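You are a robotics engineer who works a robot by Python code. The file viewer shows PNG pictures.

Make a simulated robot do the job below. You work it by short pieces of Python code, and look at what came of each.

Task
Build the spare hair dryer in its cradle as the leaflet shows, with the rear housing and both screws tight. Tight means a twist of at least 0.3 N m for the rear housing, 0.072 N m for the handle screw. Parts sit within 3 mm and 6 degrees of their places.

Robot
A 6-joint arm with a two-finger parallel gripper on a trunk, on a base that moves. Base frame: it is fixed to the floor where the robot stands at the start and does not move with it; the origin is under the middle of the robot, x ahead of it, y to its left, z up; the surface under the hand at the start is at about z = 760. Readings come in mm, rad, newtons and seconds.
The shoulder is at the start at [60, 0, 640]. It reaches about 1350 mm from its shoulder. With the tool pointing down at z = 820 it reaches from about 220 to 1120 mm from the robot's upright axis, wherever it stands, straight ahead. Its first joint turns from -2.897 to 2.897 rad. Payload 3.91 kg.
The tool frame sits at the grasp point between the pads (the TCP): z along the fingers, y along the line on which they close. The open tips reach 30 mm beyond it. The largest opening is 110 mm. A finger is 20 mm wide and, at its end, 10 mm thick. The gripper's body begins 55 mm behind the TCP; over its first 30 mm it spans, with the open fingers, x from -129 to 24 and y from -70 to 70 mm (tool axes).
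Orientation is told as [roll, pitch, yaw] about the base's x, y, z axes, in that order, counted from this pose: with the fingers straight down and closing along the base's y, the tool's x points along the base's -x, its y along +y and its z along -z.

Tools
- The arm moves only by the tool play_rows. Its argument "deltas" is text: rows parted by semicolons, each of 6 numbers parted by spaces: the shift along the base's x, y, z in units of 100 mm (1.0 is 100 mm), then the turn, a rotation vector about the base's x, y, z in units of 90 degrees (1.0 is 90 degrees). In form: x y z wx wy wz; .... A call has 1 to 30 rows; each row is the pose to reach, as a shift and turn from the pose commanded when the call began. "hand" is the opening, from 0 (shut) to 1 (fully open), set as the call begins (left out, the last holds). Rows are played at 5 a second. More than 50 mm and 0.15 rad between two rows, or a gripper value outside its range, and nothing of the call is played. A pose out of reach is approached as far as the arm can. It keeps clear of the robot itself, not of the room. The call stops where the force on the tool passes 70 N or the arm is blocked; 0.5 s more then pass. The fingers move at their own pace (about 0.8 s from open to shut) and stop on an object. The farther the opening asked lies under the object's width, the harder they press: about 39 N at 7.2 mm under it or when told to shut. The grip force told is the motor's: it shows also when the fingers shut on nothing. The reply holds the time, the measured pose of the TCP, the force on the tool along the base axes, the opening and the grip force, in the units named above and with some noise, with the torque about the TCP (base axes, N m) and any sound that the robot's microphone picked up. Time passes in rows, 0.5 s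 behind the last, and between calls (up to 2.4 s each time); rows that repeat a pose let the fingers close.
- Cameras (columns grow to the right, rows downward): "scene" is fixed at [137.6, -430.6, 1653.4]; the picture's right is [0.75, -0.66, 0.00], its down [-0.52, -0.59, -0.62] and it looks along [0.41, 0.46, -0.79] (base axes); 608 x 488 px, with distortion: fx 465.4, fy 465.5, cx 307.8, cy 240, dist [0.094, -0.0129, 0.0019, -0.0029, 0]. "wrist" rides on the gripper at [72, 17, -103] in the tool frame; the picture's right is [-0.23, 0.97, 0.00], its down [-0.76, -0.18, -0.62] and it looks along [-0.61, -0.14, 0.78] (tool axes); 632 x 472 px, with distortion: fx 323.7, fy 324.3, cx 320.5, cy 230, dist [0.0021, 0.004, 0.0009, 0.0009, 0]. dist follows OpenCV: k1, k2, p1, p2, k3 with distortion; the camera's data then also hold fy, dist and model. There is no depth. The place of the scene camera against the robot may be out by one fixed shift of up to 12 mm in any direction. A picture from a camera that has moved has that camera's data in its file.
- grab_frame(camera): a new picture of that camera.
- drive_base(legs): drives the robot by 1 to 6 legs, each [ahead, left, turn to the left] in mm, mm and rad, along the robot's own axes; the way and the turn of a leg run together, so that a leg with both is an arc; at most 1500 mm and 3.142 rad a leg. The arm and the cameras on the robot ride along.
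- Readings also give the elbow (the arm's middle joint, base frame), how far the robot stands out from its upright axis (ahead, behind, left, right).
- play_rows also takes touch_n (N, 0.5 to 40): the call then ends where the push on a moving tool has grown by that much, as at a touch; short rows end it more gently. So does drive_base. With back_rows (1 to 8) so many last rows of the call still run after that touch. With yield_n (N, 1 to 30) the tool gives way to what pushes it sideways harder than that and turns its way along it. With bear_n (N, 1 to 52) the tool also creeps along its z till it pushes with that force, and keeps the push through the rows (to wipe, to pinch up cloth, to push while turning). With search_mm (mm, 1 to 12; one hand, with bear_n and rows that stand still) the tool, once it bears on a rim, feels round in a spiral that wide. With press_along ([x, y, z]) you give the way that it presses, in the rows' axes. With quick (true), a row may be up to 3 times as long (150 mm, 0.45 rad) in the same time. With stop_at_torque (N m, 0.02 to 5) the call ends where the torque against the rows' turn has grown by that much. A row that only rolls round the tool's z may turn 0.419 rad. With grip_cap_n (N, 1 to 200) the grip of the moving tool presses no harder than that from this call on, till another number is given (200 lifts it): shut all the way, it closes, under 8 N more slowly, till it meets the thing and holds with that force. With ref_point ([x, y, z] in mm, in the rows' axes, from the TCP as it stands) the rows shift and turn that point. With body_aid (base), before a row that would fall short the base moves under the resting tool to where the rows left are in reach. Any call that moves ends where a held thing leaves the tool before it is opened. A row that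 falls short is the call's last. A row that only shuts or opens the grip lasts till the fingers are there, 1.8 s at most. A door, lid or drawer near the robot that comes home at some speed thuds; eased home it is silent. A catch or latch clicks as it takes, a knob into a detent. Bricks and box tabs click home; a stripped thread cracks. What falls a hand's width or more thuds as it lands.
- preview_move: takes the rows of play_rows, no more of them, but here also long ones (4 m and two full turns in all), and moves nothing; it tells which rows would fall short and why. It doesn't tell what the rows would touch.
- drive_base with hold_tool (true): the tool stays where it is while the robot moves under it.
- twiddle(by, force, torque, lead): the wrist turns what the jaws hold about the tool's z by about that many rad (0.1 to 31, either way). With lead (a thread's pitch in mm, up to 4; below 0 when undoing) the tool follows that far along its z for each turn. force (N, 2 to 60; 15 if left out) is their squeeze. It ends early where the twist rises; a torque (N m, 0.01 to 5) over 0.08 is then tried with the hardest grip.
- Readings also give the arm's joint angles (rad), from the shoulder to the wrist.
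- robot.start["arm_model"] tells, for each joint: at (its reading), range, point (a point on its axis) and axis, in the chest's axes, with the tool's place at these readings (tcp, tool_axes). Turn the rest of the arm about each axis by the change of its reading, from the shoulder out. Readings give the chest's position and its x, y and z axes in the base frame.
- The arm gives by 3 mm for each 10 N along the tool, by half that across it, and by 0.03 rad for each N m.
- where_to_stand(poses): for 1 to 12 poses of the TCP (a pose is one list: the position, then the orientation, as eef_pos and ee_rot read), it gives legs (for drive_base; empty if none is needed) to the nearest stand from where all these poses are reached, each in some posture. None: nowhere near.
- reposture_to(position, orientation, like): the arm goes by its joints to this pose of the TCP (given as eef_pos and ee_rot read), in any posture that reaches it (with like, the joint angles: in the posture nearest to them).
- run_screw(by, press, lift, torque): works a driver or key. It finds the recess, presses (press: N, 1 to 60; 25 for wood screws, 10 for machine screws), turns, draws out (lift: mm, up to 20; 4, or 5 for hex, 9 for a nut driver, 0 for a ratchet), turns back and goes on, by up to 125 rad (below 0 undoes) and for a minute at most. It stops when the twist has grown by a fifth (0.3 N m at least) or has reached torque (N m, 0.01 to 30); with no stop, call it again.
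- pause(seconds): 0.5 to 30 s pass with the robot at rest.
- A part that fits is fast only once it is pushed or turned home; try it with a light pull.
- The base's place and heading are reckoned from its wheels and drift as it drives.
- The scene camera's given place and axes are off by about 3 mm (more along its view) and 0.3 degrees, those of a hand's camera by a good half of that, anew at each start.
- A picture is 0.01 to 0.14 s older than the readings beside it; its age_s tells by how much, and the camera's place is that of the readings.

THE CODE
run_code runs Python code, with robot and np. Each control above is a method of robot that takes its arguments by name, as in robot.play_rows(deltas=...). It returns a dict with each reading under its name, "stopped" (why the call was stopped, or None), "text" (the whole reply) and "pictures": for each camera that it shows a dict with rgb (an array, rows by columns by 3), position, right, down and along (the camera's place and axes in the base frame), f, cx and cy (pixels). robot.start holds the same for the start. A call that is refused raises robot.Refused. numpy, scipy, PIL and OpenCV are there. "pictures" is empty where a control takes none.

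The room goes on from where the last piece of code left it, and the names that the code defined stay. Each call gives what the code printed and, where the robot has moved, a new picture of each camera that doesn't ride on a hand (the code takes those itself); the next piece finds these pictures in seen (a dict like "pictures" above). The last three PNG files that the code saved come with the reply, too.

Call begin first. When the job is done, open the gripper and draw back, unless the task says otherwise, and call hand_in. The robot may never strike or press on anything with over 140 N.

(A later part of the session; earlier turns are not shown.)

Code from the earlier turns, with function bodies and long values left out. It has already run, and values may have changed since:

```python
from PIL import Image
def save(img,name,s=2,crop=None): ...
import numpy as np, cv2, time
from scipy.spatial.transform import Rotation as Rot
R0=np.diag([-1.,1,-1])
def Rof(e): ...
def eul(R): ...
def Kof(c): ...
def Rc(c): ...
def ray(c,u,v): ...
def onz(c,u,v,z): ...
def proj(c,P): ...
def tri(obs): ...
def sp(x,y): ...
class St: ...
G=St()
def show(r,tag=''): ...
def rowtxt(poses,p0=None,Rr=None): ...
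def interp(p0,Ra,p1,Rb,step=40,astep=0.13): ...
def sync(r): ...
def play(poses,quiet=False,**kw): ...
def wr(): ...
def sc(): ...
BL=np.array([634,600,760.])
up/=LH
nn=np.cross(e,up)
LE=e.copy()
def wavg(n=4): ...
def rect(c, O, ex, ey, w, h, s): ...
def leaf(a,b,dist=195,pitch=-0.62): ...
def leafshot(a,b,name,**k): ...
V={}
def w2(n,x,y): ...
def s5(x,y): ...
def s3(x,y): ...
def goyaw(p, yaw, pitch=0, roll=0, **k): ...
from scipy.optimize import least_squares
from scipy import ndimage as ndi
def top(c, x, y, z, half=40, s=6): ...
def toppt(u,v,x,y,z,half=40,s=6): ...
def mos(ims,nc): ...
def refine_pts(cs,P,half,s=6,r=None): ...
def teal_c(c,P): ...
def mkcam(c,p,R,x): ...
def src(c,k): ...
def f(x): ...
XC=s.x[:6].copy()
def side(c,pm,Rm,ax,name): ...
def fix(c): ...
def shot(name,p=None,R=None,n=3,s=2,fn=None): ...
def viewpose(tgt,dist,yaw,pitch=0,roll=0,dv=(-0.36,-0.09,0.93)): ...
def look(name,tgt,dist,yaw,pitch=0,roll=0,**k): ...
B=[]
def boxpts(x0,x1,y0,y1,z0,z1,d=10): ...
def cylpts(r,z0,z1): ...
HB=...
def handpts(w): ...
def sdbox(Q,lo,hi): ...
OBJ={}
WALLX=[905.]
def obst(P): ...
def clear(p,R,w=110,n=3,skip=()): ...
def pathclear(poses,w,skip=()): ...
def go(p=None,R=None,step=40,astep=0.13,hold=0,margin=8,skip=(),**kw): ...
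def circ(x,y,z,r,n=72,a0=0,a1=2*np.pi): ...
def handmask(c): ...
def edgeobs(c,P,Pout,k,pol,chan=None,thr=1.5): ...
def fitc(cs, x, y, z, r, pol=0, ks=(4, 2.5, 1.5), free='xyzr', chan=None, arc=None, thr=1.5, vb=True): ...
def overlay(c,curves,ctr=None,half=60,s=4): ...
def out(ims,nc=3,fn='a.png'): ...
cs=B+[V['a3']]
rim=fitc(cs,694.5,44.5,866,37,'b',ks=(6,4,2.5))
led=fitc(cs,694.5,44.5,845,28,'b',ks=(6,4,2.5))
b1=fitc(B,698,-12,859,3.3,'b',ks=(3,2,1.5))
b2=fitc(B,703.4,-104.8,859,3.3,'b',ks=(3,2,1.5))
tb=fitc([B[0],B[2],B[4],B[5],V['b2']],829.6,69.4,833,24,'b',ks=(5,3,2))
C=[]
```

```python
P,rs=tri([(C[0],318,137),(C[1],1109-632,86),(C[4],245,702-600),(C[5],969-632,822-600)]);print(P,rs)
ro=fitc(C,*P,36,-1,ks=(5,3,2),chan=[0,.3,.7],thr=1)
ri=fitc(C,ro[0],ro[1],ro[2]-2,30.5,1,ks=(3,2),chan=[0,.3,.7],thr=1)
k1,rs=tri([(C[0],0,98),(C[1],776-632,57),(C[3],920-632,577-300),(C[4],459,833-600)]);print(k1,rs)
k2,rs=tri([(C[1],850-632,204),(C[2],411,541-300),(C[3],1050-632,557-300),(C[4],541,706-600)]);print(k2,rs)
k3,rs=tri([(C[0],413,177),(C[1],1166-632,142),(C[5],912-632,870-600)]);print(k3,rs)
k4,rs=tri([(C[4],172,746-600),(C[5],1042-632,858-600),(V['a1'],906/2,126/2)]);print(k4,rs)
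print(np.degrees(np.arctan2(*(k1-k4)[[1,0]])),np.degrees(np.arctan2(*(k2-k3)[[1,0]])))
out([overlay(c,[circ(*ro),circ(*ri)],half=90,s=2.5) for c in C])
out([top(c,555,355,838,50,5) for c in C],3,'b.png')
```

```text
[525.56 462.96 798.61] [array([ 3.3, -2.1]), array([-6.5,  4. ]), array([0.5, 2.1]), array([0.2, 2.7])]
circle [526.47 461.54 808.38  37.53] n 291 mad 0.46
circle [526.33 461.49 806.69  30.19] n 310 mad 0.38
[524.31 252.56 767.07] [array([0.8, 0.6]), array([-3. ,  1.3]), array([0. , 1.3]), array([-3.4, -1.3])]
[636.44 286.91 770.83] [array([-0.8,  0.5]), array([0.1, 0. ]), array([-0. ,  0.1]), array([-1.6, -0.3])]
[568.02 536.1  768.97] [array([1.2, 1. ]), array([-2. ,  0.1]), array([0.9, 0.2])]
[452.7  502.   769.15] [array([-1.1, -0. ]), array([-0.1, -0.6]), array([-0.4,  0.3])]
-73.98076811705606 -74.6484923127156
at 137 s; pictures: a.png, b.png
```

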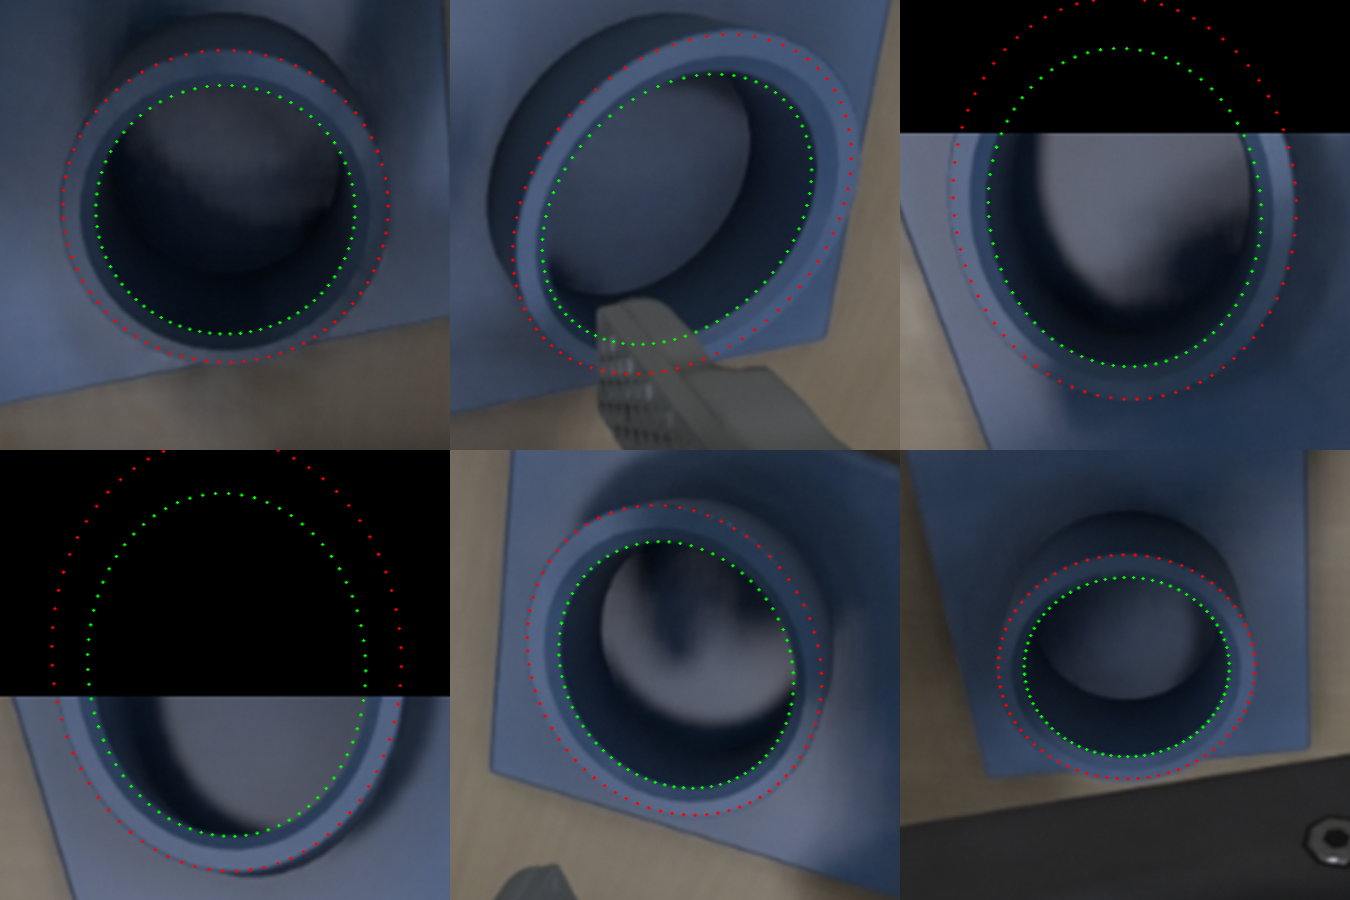

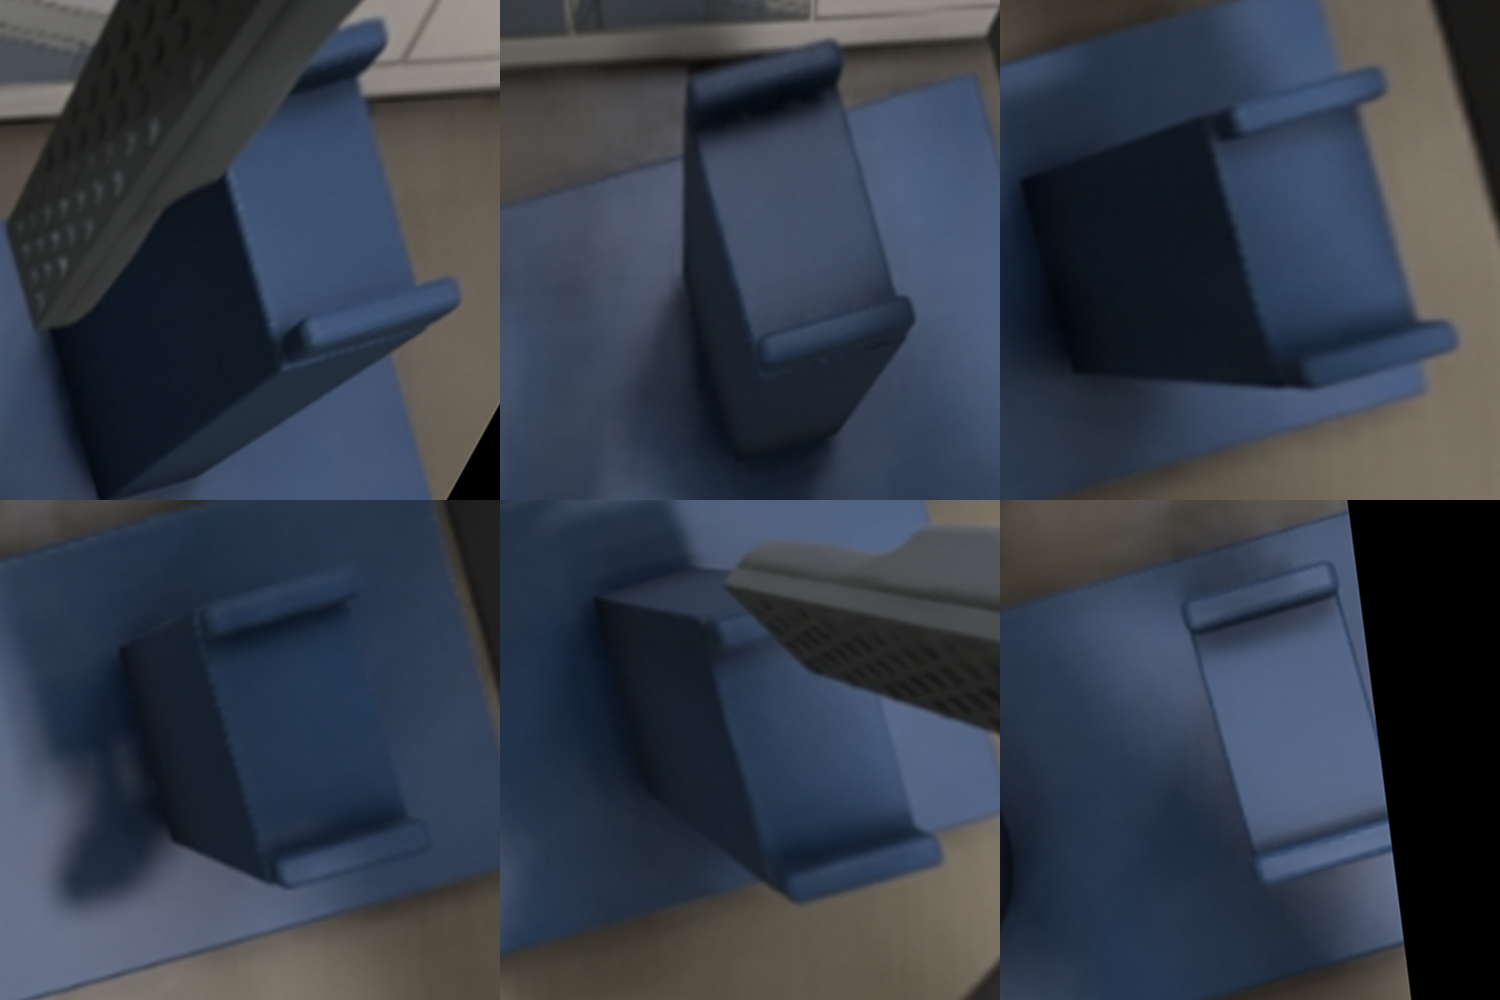

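```python
def tp(c,u,v,ctr,half,s): return (c,*proj(c,toppt(u,v,*ctr,half,s))[0])
ctr=(555,355,838)
L=[]
for obs in ([(1,193,92),(2,235,122),(3,213,122),(5,192,113)],[(1,330,55),(2,375,80),(3,348,82),(5,327,73)],[(0,310,332),(1,267,350),(2,312,372),(3,283,372),(4,295,387),(5,265,368)],[(0,450,293),(1,403,310),(2,448,335),(3,422,335),(4,433,348)]):
    P,rs=tri([tp(C[i],u,v,ctr,50,5) for i,u,v in obs]);print(P,np.abs(rs).max());L.append(P)
pc=np.mean(L,0);AX=np.array([526.4,461.5]);d=pc[:2]-AX;print(pc,np.degrees(np.arctan2(d[1],d[0])),np.linalg.norm(d))
OBJ['ring']=(526.4,461.5,38,808.5);OBJ['post']=(pc[0],pc[1],32,850)
go(G.p+[0,0,80],quiet=True);goyaw([560,200,1000],0,quiet=True)
ang_b=np.arctan2(-105.8-41.2,704-694.7);print(np.degrees(ang_b))
goyaw([694.7,41.2,1000],ang_b,quiet=True)
c=shot('g',[694.7,41.2,925],[0,0,ang_b])
q=fitc([c],*rim,'b',free='xy')
out([overlay(c,[circ(*q)],half=130,s=3)],1)
show(G.last)
```

```text
[579.16 365.88 848.76] 1.9
[586.58 340.35 848.99] 2.2
[531.69 352.04 848.98] 1.4
[538.72 326.7  849.53] 1.5
[559.04 346.24 849.07] -74.1893882210211 119.79181426782968
-86.37998952152273
circle [694.3   40.46 874.92  38.08] n 72 mad 0.22
 t146 p [695.5  36.5 926.5] e [-0.021, 0.014, -1.43] F [ 0.  -0.3  0.5] T [0.05, -0.01, 0.04] w 110.1 gf 0.1 stop: None
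    mean force: [0.51, 0.24, -1.18] | joints allow a turn about the tool's z of: [1.396, -4.363]
at 146 s; pictures: scene, a.png
```

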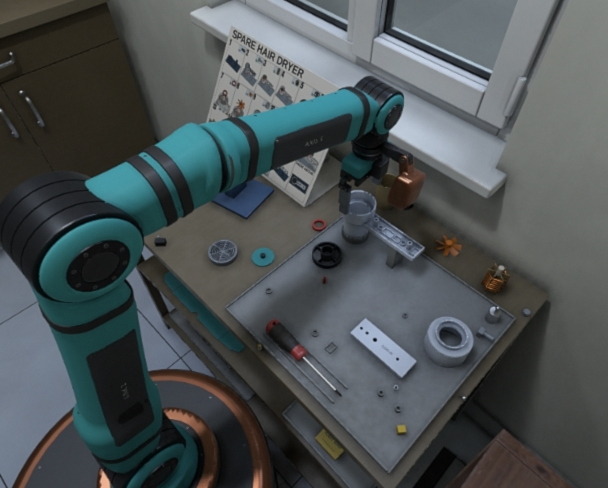

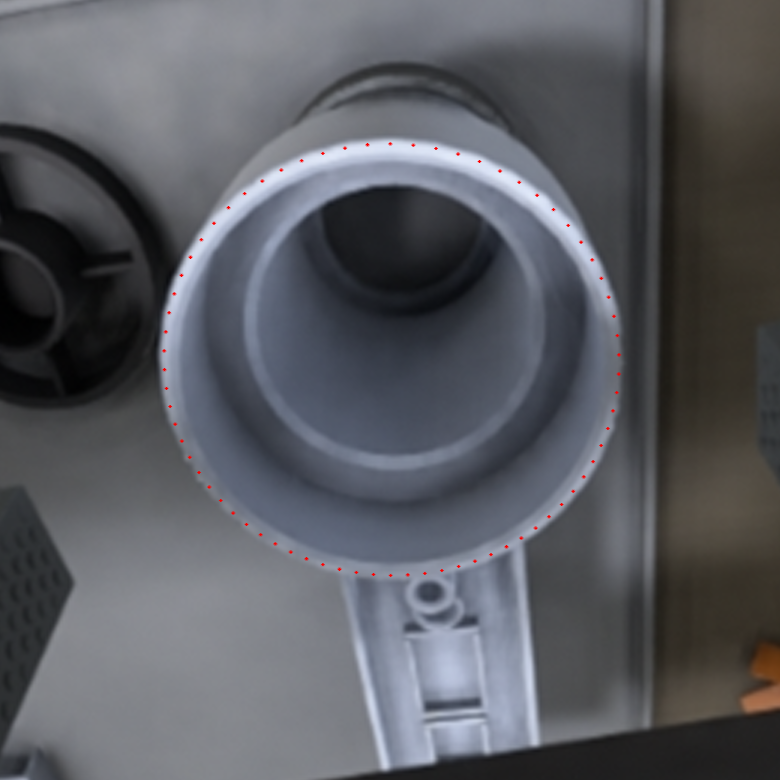

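```python
def blend(p,R,a):
    G.p=G.p+a*(p-G.p); G.R=Rot.from_rotvec(a*Rot.from_matrix(R@G.R.T).as_rotvec()).as_matrix()@G.R
def play(poses,quiet=False,**kw):
    for i in range(0,len(poses),30):
        ch=poses[i:i+30]
        r=robot.play_rows(deltas=rowtxt(ch),**kw);G.last=r
        if r['stopped'] or 'bear_n' in kw or 'yield_n' in kw:
            sync(r)
            if r['stopped']: break
        else:
            moved=np.linalg.norm(G.p-ch[-1][0])>1.0 or Rot.from_matrix(G.R@ch[-1][1].T).magnitude()>0.01
            G.p,G.R=ch[-1][0].copy(),ch[-1][1].copy()
            p=np.array(r['eef_pos']);R=Rof(r['ee_rot'])
            dp=np.linalg.norm(p-G.p);da=Rot.from_matrix(R@G.R.T).magnitude()
            free=np.linalg.norm(r['wrist_force'])<4.5
            if free and (dp>5 or da>0.025): print('!! off by',p-G.p,da); quiet=False; sync(r)
            elif free and moved and G.alpha: blend(p,R,G.alpha)
    if not quiet or r['stopped'] or 'short' in r['text'] or 'sound' in r['text'] or 'heard' in r['text']: show(r)
    return r
G.alpha=0.25
sync(G.last)
for i in range(3):
    c=shot('g',[694.7,41.0,925-4*i],[0,0,ang_b]); q=fitc([c],*rim,'b',free='xy'); print(c['P'],eul(c['R']),G.p,'rim in tool',c['R'].T@(q[:3]-c['P']))
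CANG=np.radians(-74.3)
```

```text
circle [694.85  41.63 874.92  38.08] n 67 mad 0.23
[695.31  42.4  923.1 ] [-0.   -0.01 -1.51] [695.03  41.1  924.75] rim in tool [-0.38 -0.42 48.18]
circle [694.91  41.44 874.92  38.08] n 66 mad 0.22
[695.08  43.02 919.7 ] [-0.   -0.01 -1.51] [694.78  41.45 920.55] rim in tool [-1.2  -0.22 44.79]
circle [694.77  41.13 874.92  38.08] n 63 mad 0.48
[694.61  41.24 917.02] [ 0.   -0.   -1.51] [694.58  40.73 917.12] rim in tool [-0.03  0.   42.1 ]
at 148 s; pictures: scene
```

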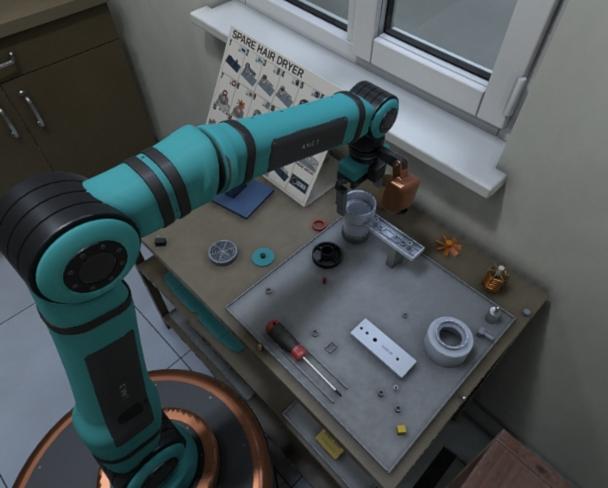

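```python
del OBJ['bodyP']
r=go([694.7,41.2,876],[0,0,ang_b],touch_n=6)
def grip(w,cap=None,n=2,quiet=False):
    kw={} if cap is None else {'grip_cap_n':cap}
    r=robot.play_rows(deltas='; '.join(['0 0 0 0 0 0']*n),hand=w/110,**kw);G.last=r
    if r['stopped']: sync(r)
    if not quiet: show(r)
    return r
grip(0,30,n=6)
c=shot('h0');q=fitc([c],*rim,'b',free='xyz');print('rim in tool',c['R'].T@(q[:3]-c['P']))
r=go(G.p+[0,0,25],step=8,touch_n=15)
r=go(G.p+[0,0,60],hold=2)
c=shot('h1',fn='a.png')
```

```text
t150 p [695.6  41.3 875.8] e [-0.003, 0.001, -1.507] F [ 0.6  0.7 -0.5] T [0.02, -0.03, 0.03] w 110.1 gf 0.1 stop: None
    joints allow a turn about the tool's z of: [1.396, -4.538]
 t152 p [695.8  41.5 875.4] e [-0.003, 0.0, -1.507] F [-0.1 -0.3  2.2] T [0.0, -0.04, 0.0] w 77.6 gf 27.0 stop: None
    mean force: [-0.03, 0.02, 0.26] | joints allow a turn about the tool's z of: [1.396, -4.538]
circle [694.92  41.55 876.43  38.08] n 33 mad 0.30
rim in tool [-0.17  0.07 -1.45]
 t154 p [695.5  41.  901.3] e [-0.005, 0.0, -1.507] F [ 0.5 -0.8 -0.9] T [0.02, 0.01, 0.02] w 77.6 gf 27.2 stop: None
    joints allow a turn about the tool's z of: [1.396, -4.538]
 t155 p [693.6  40.1 961.5] e [-0.005, 0.0, -1.507] F [ 0.  -0.3 -1.4] T [0.03, -0.01, -0.01] w 77.6 gf 26.7 stop: None
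    mean force: [-0.57, -0.38, 0.26] | joints allow a turn about the tool's z of: [1.396, -4.538]
at 155 s; pictures: scene, a.png
```

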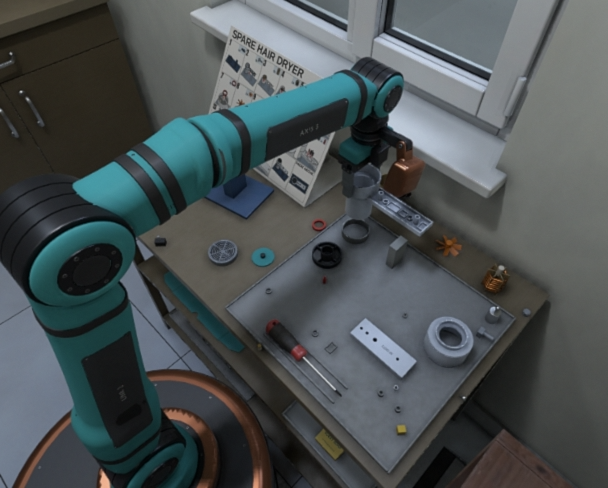

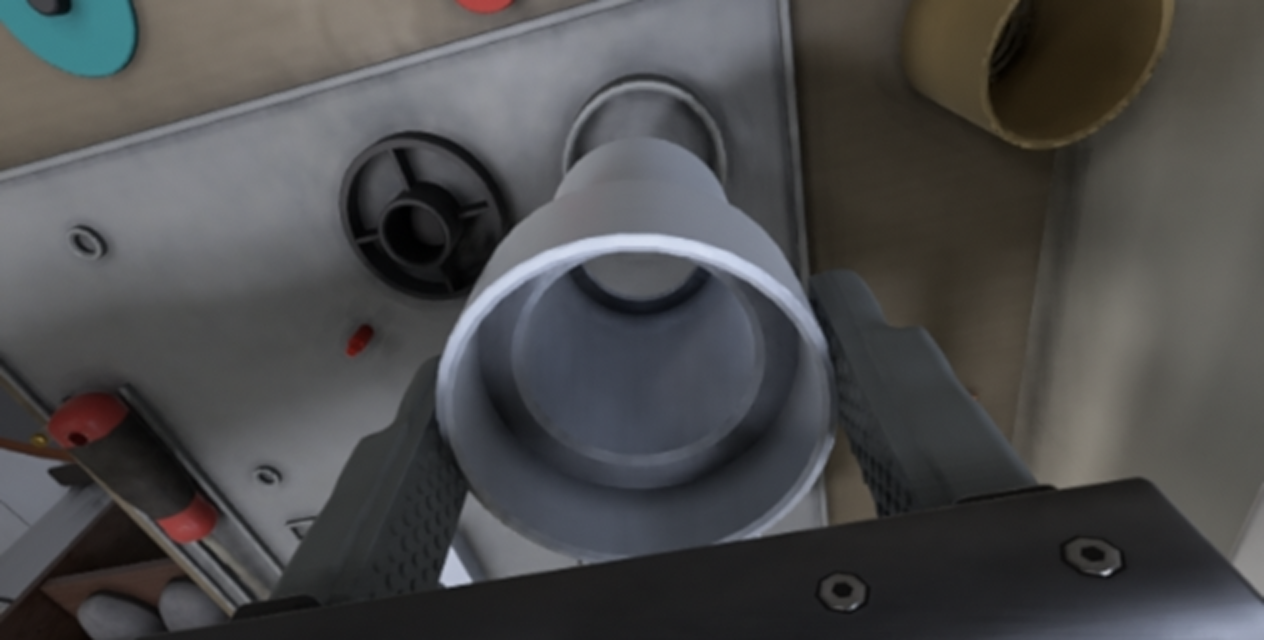

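```python
def tcam(c):
    d=mkcam(c,np.zeros(3),R0,XC); d.pop('hm',None); d['P']=np.zeros(3); d['R']=R0; return d   # the view as if the TCP stood at the origin, yaw 0
for k in ('h0','h1'):
    t=tcam(V[k]); fitc([t],0,0,0,38.08,'b',free='xyz'); fitc([t],0,0,-26.3,27.04,'b',free='xyz',ks=(3,2))
go([560,120,990],[0,0,CANG],quiet=True)
go([AX[0],AX[1],990],[0,0,CANG],quiet=True)
c=shot('h2',[AX[0],AX[1],932],[0,0,CANG],fn='a.png')
t=tcam(c); fitc([t],0,0,0,38.08,'b',free='xyz'); fitc([t],0,0,-26.3,27.04,'b',free='xyz',ks=(3,2))
print(c['P'],eul(c['R'])*1000,CANG)
save(sc()['rgb'],'b.png',5,(130,60,330,240))
```

```text
circle [ 0.23  0.05  1.35 38.08] n 33 mad 0.26
circle [  0.81  -0.88 -25.96  27.04] n 63 mad 0.53
circle [ 0.23  0.08  1.28 38.08] n 33 mad 0.26
circle [  0.26  -0.91 -25.71  27.04] n 58 mad 0.59
circle [ 0.53  0.14  0.84 38.08] n 32 mad 0.51
circle [  0.72  -0.71 -26.9   27.04] n 64 mad 0.71
[527.16 460.86 928.74] [    1.86    -0.4  -1295.  ] -1.2967796342317868
at 160 s; pictures: scene, a.png, b.png
```

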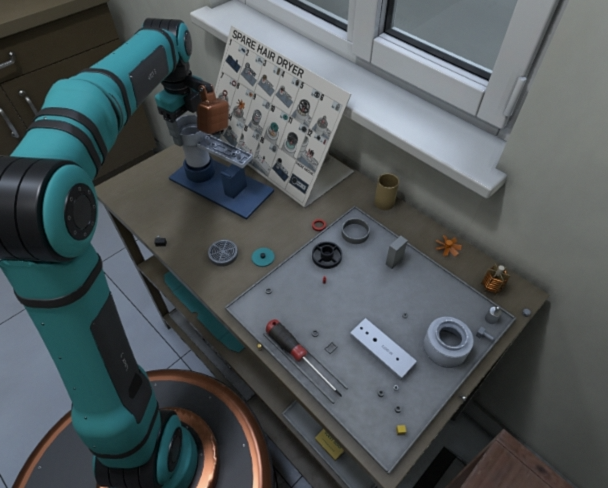

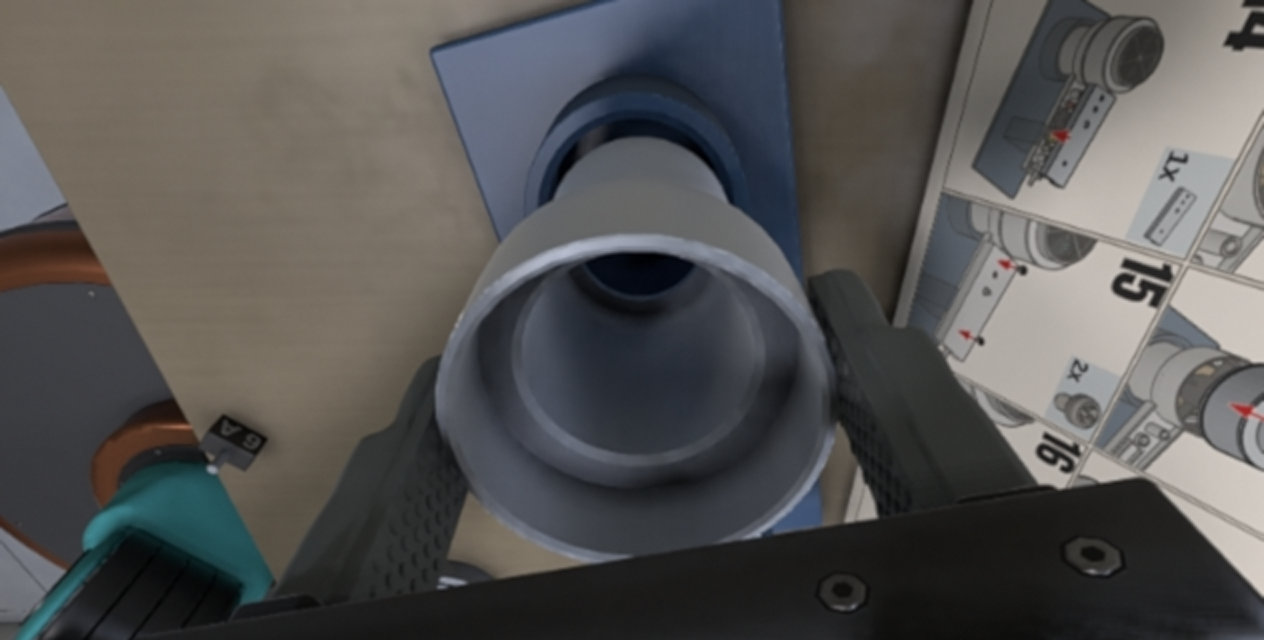

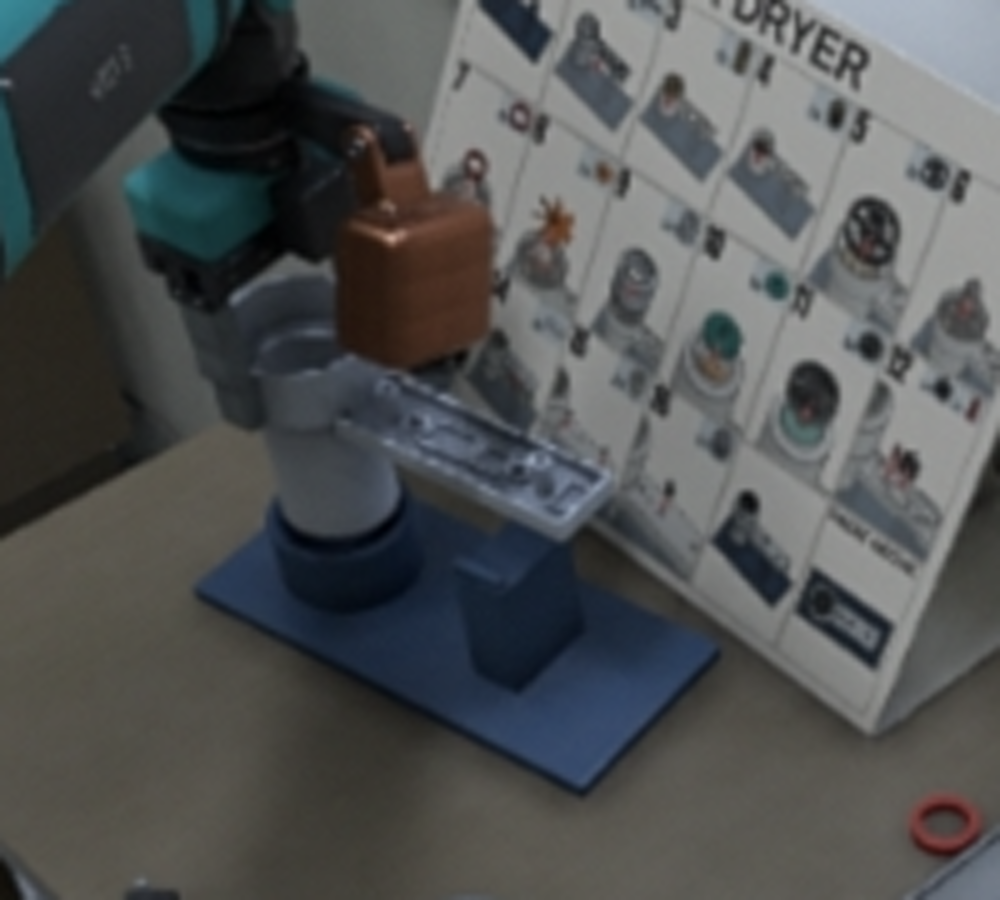

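```python
r=go([AX[0]-0.5,AX[1]+0.3,905],step=4,touch_n=8)
if not r['stopped']: r=go([AX[0]-0.5,AX[1]+0.3,874],step=3,touch_n=8)
c=shot('h3',fn='a.png');print(c['P'])
save(sc()['rgb'],'b.png',5,(130,60,330,240))
```

```text
t162 p [525.7 463.  907.2] e [0.002, -0.002, -1.295] F [ 0.  -0.7 -1.2] T [0.06, -0.02, 0.0] w 77.6 gf 26.8 stop: None
    joints allow a turn about the tool's z of: [0.873, -5.061]
 t165 p [526.3 461.2 882.3] e [0.001, -0.002, -1.292] F [0.2 0.  0.1] T [0.05, 0.0, 0.01] w 77.6 gf 27.0 stop: stopped in row 11: the force on the tool changed by as much as was asked; the commanded pose now lies on the row's line, as far along as the tool got
    joints allow a turn about the tool's z of: [0.873, -5.061] | stopped in row 11: the force on the tool changed by as much as was asked; the commanded pose now lies on the row's line, as far along as the tool got
[526.   462.45 881.03]
at 165 s; pictures: scene, a.png, b.png
```

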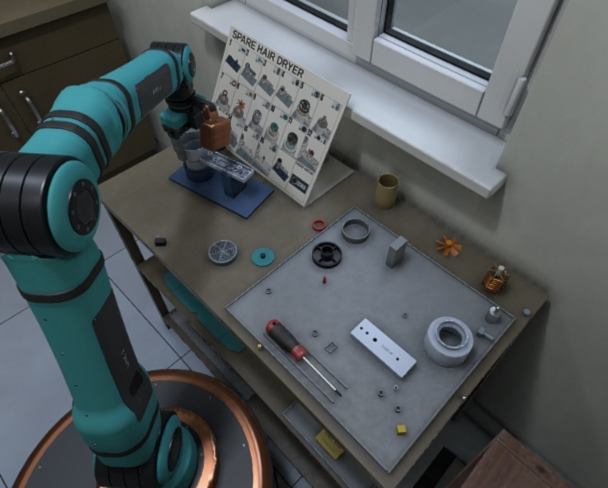

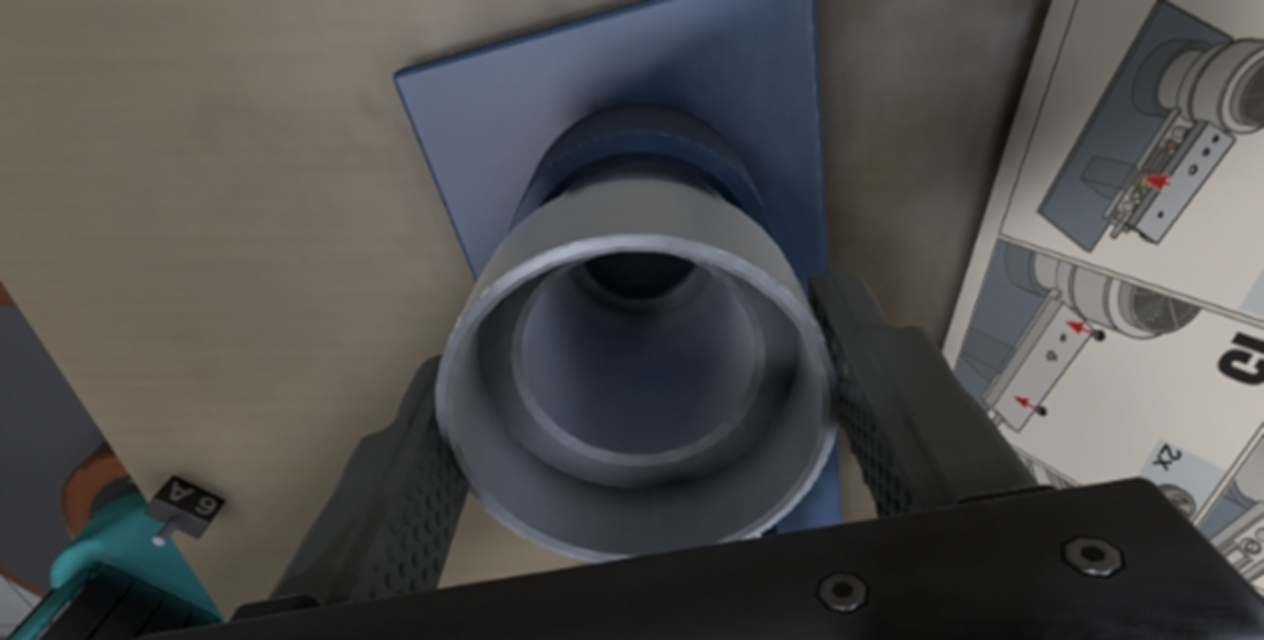

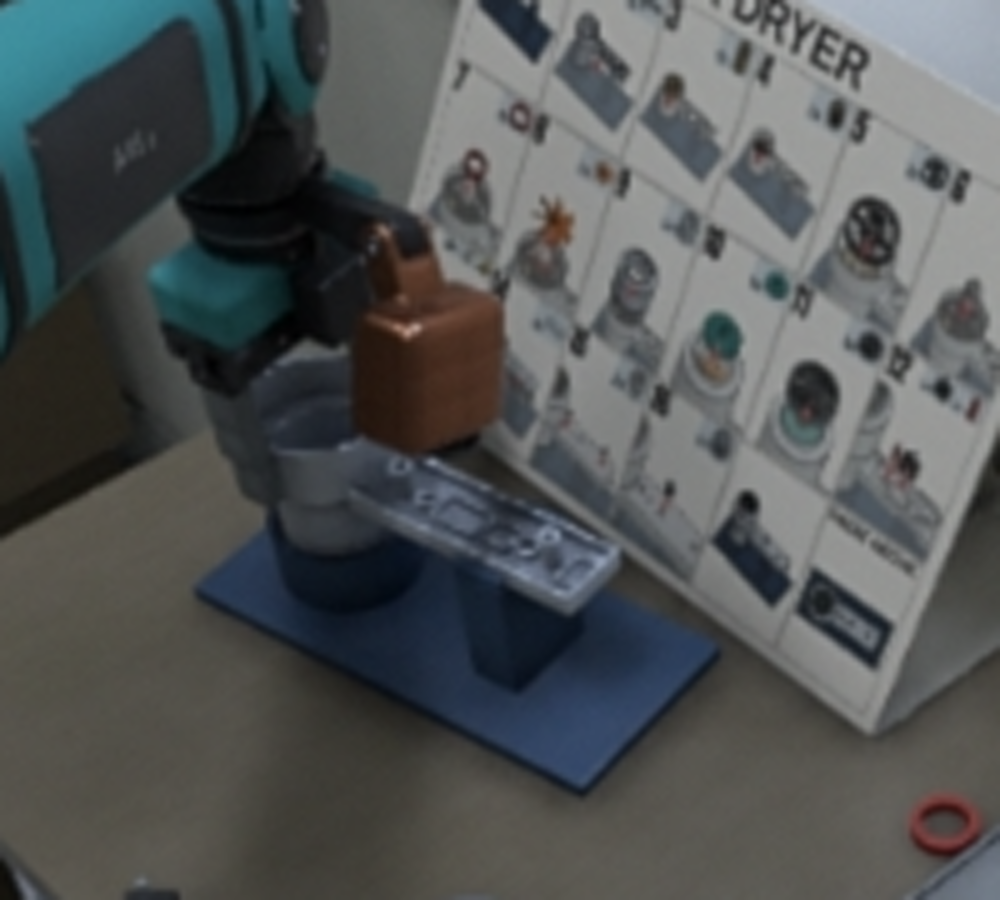

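```python
def play(poses,quiet=False,**kw):
    for i in range(0,len(poses),30):
        ch=poses[i:i+30];p0=G.p.copy();Rp=G.R.copy()
        r=robot.play_rows(deltas=rowtxt(ch),**kw);G.last=r
        p=np.array(r['eef_pos']);R=Rof(r['ee_rot'])
        if 'bear_n' in kw or 'yield_n' in kw or (r['stopped'] and "row's line" not in r['stopped']):
            sync(r)
            if r['stopped']: break
        elif r['stopped']:
            k=int(r['stopped'].split('row ')[1].split(':')[0].split()[0]);d=ch[-1][0]-p0
            if np.linalg.norm(d)>1e-6 and Rot.from_matrix(Rp@ch[-1][1].T).magnitude()<0.03:
                d/=np.linalg.norm(d);G.p=p0+d*((p-p0)@d);G.R=ch[min(k,len(ch))-1][1].copy()
            else: sync(r)
            break
        else:
            moved=np.linalg.norm(G.p-ch[-1][0])>1.0 or Rot.from_matrix(G.R@ch[-1][1].T).magnitude()>0.01
            G.p,G.R=ch[-1][0].copy(),ch[-1][1].copy()
            dp=np.linalg.norm(p-G.p);da=Rot.from_matrix(R@G.R.T).magnitude()
            free=np.linalg.norm(r['wrist_force'])<4.5
            if free and (dp>5 or da>0.025): print('!! off by',p-G.p,da); quiet=False; sync(r)
            elif free and moved and G.alpha: blend(p,R,G.alpha)
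    if not quiet or r['stopped'] or extra(r,True): show(r)
    return r
STD=('time_s','eef_pos','ee_rot','wrist_force','torque:','grip_width','gripper_force','joint angles','elbow','robot x','stands out','chest','joints allow')
def extra(r,nomean=False): return [l for l in r['text'].split('\n') if l and not l.startswith(STD) and not(nomean and l.startswith('mean force'))]
def show(r,tag=''):
    print(tag,'t%.0f'%r['time_s'],'p',r['eef_pos'],'e',r['ee_rot'],'F',r['wrist_force'],'T',r['torque'],'w',r['grip_width'],'gf',r['gripper_force'],'|',' | '.join(extra(r)).replace("the force on the tool changed by as much as was asked; the commanded pose now lies on the row's line, as far along as the tool got",'TOUCH'))
def bear(N,n=8,**kw): return play([(G.p.copy(),G.R.copy())]*n,bear_n=N,**kw)
r=bear(15,8)
r=go(G.p+[0,0,0.5],hold=2)
```

```text
t167 p [526.5, 461.2, 882.2] e [-0.001, 0.0, -1.296] F [1.2, 1.0, 14.8] T [-0.07, 0.19, -0.02] w 77.6 gf 26.8 | mean force: [1.67, 1.81, 12.75]
 t167 p [526.5, 461.2, 882.2] e [-0.001, 0.0, -1.296] F [1.8, 2.7, 10.9] T [-0.03, 0.11, -0.02] w 77.6 gf 26.8 | mean force: [1.53, 1.8, 11.92]
at 167 s; pictures: scene
```

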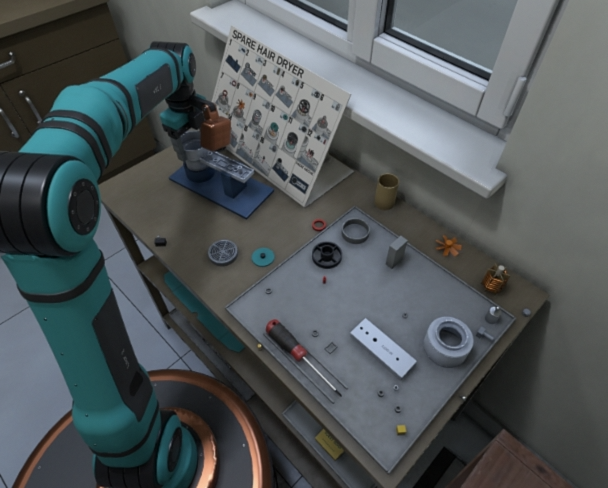

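```python
def mforce(r):
    for l in r['text'].split('\n'):
        if l.startswith('mean force'): return np.array(eval(l.split(':',1)[1]))
    return np.array(r['wrist_force'])
def sync(r):
    G.R=Rof(r['ee_rot']);G.last=r;F=np.array(r['wrist_force'],float)
    G.p=np.array(r['eef_pos'],float)
    if np.linalg.norm(F)>2.5:
        f=G.R.T@F; G.p-=G.R@(f*[.15,.15,.3])
sync(G.last)
r=go([G.p[0],G.p[1],881.3],hold=2)
grip(100,n=3)
r=go(G.p+[0,0,60],hand=1.0,step=20)
OBJ['dryer']=(AX[0],AX[1],40,881);OBJ['hand1']=(545,395,30,867);OBJ['hand2']=(562,335,35,867)
HD=np.array([np.cos(CANG),np.sin(CANG),0]);HN=np.array([-HD[1],HD[0],0])
def hp(a,b=0,z=0): return np.r_[AX,z]+HD*a+HN*b
D=[]
for i,(t,d,yaw,pit) in enumerate([(hp(15,0,870),185,CANG,0.15),(hp(80,0,860),185,CANG,0.1),(hp(60,0,860),190,0.28,0),(hp(110,0,855),180,0.28,0.15),(hp(70,0,860),190,1.85,0.1),(hp(10,0,870),185,1.0,0.1)]):
    D.append(look('D%d'%i,t,d,yaw,pit))
rimC=fitc(D,*AX,881,38.08,'b');b1=fitc(D,*hp(53.4,0,866),4.2,'b',ks=(3,2,1.5));b2=fitc(D,*hp(147.3,0,866),4.2,'b',ks=(3,2,1.5))
out([c['rgb'][:300] for c in D],2)
```

```text
t168 p [526.3, 461.1, 882.3] e [0.002, -0.004, -1.293] F [2.1, 2.3, 6.1] T [-0.02, 0.06, 0.02] w 77.6 gf 26.6 | mean force: [1.83, 2.5, 7.08]
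 t170 p [525.4, 461.5, 881.4] e [0.0, -0.002, -1.295] F [0.0, -0.2, 0.8] T [-0.03, -0.04, -0.01] w 99.6 gf 0.0 | mean force: [-0.14, -0.07, -0.11]
 t171 p [526.9, 461.3, 939.3] e [-0.002, -0.004, -1.295] F [0.3, 0.3, 0.2] T [0.02, -0.02, 0.0] w 109.7 gf 0.1 | 
Traceback (most recent call last):
  File "code30", line 20, in <module>
    D.append(look('D%d'%i,t,d,yaw,pit))
             ~~~~^^^^^^^^^^^^^^^^^^^^^
  File "code18", line 21, in look
    return shot(name,p,R)
  File "code18", line 8, in shot
    if p is not None: go(p,R,hold=2,quiet=True)
                      ~~^^^^^^^^^^^^^^^^^^^^^^^
  File "code20", line 39, in go
    if m[0]<margin: raise RuntimeError('too close %s'%(m,))
                    ^^^^^^^^^^^^^^^^^^^^^^^^^^^^^^^^^^^^^^^
RuntimeError: too close (7.6, 'fing', 'dryer')
at 177 s; pictures: scene
```

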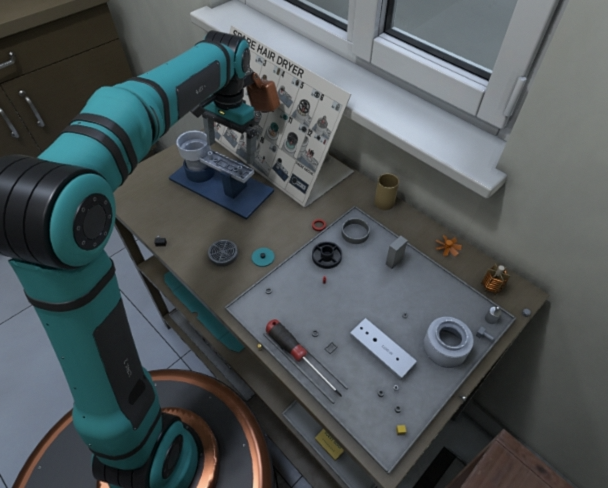

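```python
go(G.p+[0,0,25],quiet=True)
for i,(t,d,yaw,pit) in enumerate([(hp(70,0,870),195,1.85,0.1),(hp(10,0,880),185,1.0,0.1)]):
    D.append(look('D%d'%(i+4),t,d,yaw,pit))
rimC=fitc(D,*AX,881,38.08,'b');b1=fitc(D,*hp(53.4,0,866),4.2,'b',ks=(3,2,1.5));b2=fitc(D,*hp(147.3,0,866),4.2,'b',ks=(3,2,1.5))
print(np.degrees(np.arctan2(*(b2-rimC)[[1,0]])))
out([c['rgb'][:300] for c in D],2)
```

```text
circle [526.09 461.07 880.36  38.4 ] n 298 mad 0.40
circle [540.57 409.88 867.32   4.13] n 432 mad 0.30
circle [566.28 319.8  866.57   4.08] n 216 mad 0.26
-74.1192512433731
at 182 s; pictures: scene, a.png
```

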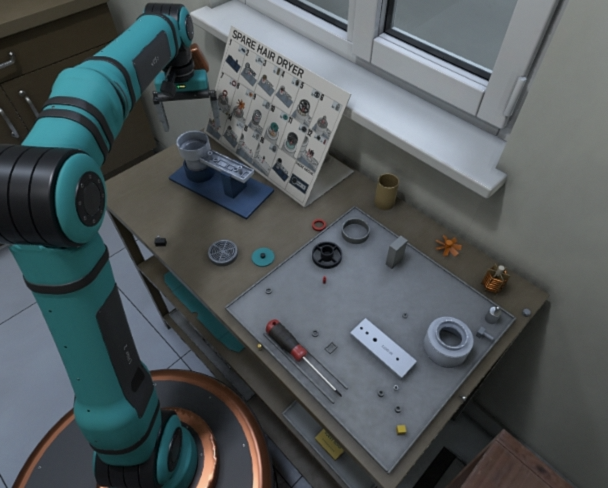

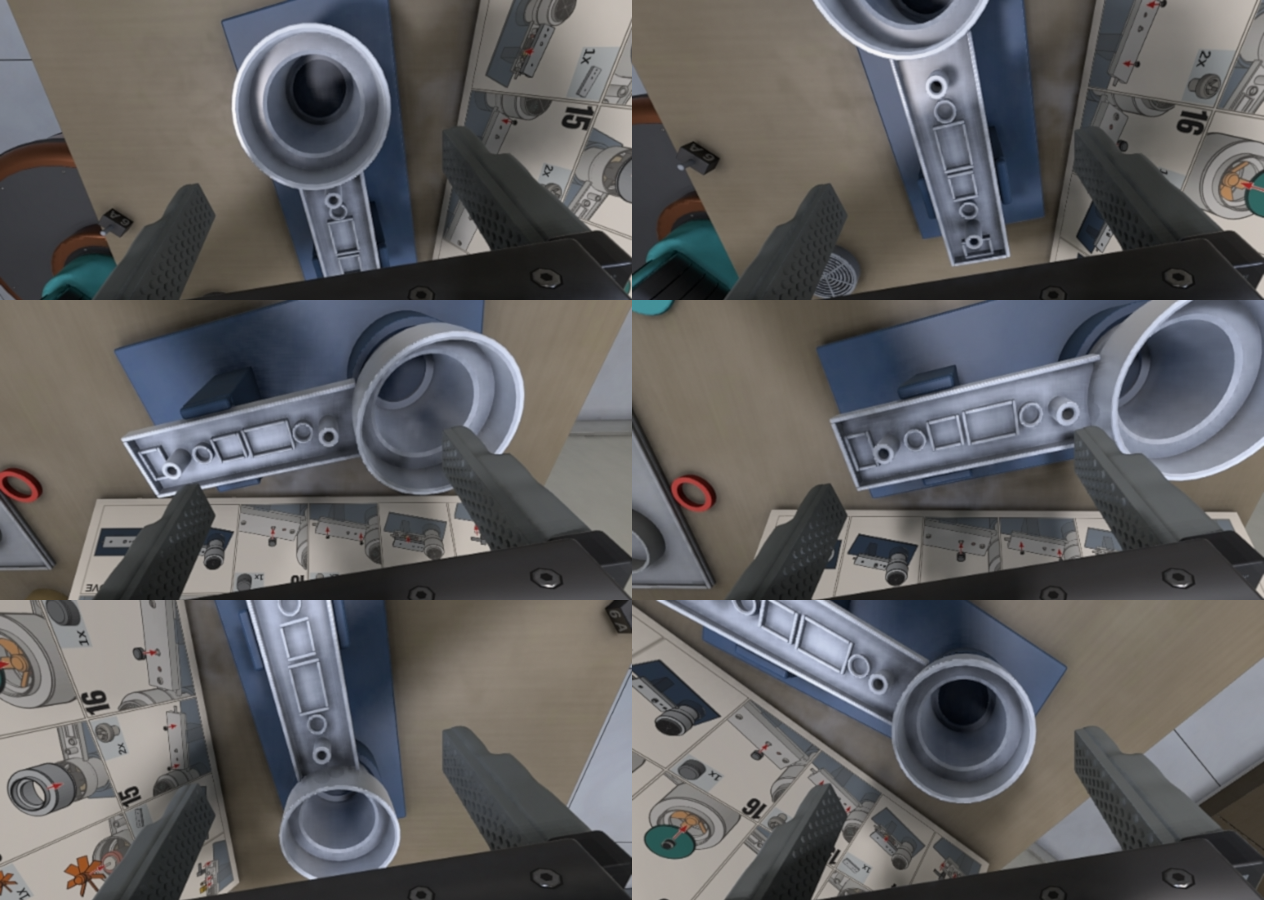

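```python
AX=np.array([526.2,461.2]);CANG=np.radians(-74.15);HD=np.array([np.cos(CANG),np.sin(CANG),0]);HN=np.array([-HD[1],HD[0],0])
print('sill front bottom',tri([w2('b1',737,311),w2('b2',409,380)]))
print('sill wall/reveal',tri([w2('b1',792,363),w2('b2',498,423)]))
print('table corner',tri([w2('b1',414,109),w2('a4',540,480)]))
for u,v in ((1050,190),(1030,330),(1016,440)): print(onz(*w2('h1',u,v),760))
go(G.p+[-30,0,50],quiet=True);go([560,100,1020],[0,0,0],quiet=True)
E=[]
E.append(shot('E0',[700,40,930],[0,-0.7,0]))
E.append(shot('E1',[690,-130,930],[0,-0.7,0]))
E.append(shot('E2',[690,-130,1030],[0,-0.55,0]))
E.append(shot('E3',[690,30,1030],[0,-0.55,0]))
out([cv2.resize(c['rgb'][:300],None,fx=1.5,fy=1.5,interpolation=cv2.INTER_CUBIC) for c in E],2)
```

```text
sill front bottom (array([ 838.73, -166.53,  952.49]), [array([-0.1, -0.3]), array([0.1, 0.2])])
sill wall/reveal (array([ 893.25, -136.56,  981.2 ]), [array([0. , 0.3]), array([-0.1, -0.3])])
table corner (array([ 887.24, -351.7 ,  762.69]), [array([-0.2, -0. ]), array([0.2, 0. ])])
[871.46  -1.93 760.  ]
[876.81 -72.81 760.  ]
[ 883.13 -145.34  760.  ]
at 192 s; pictures: scene, a.png
```

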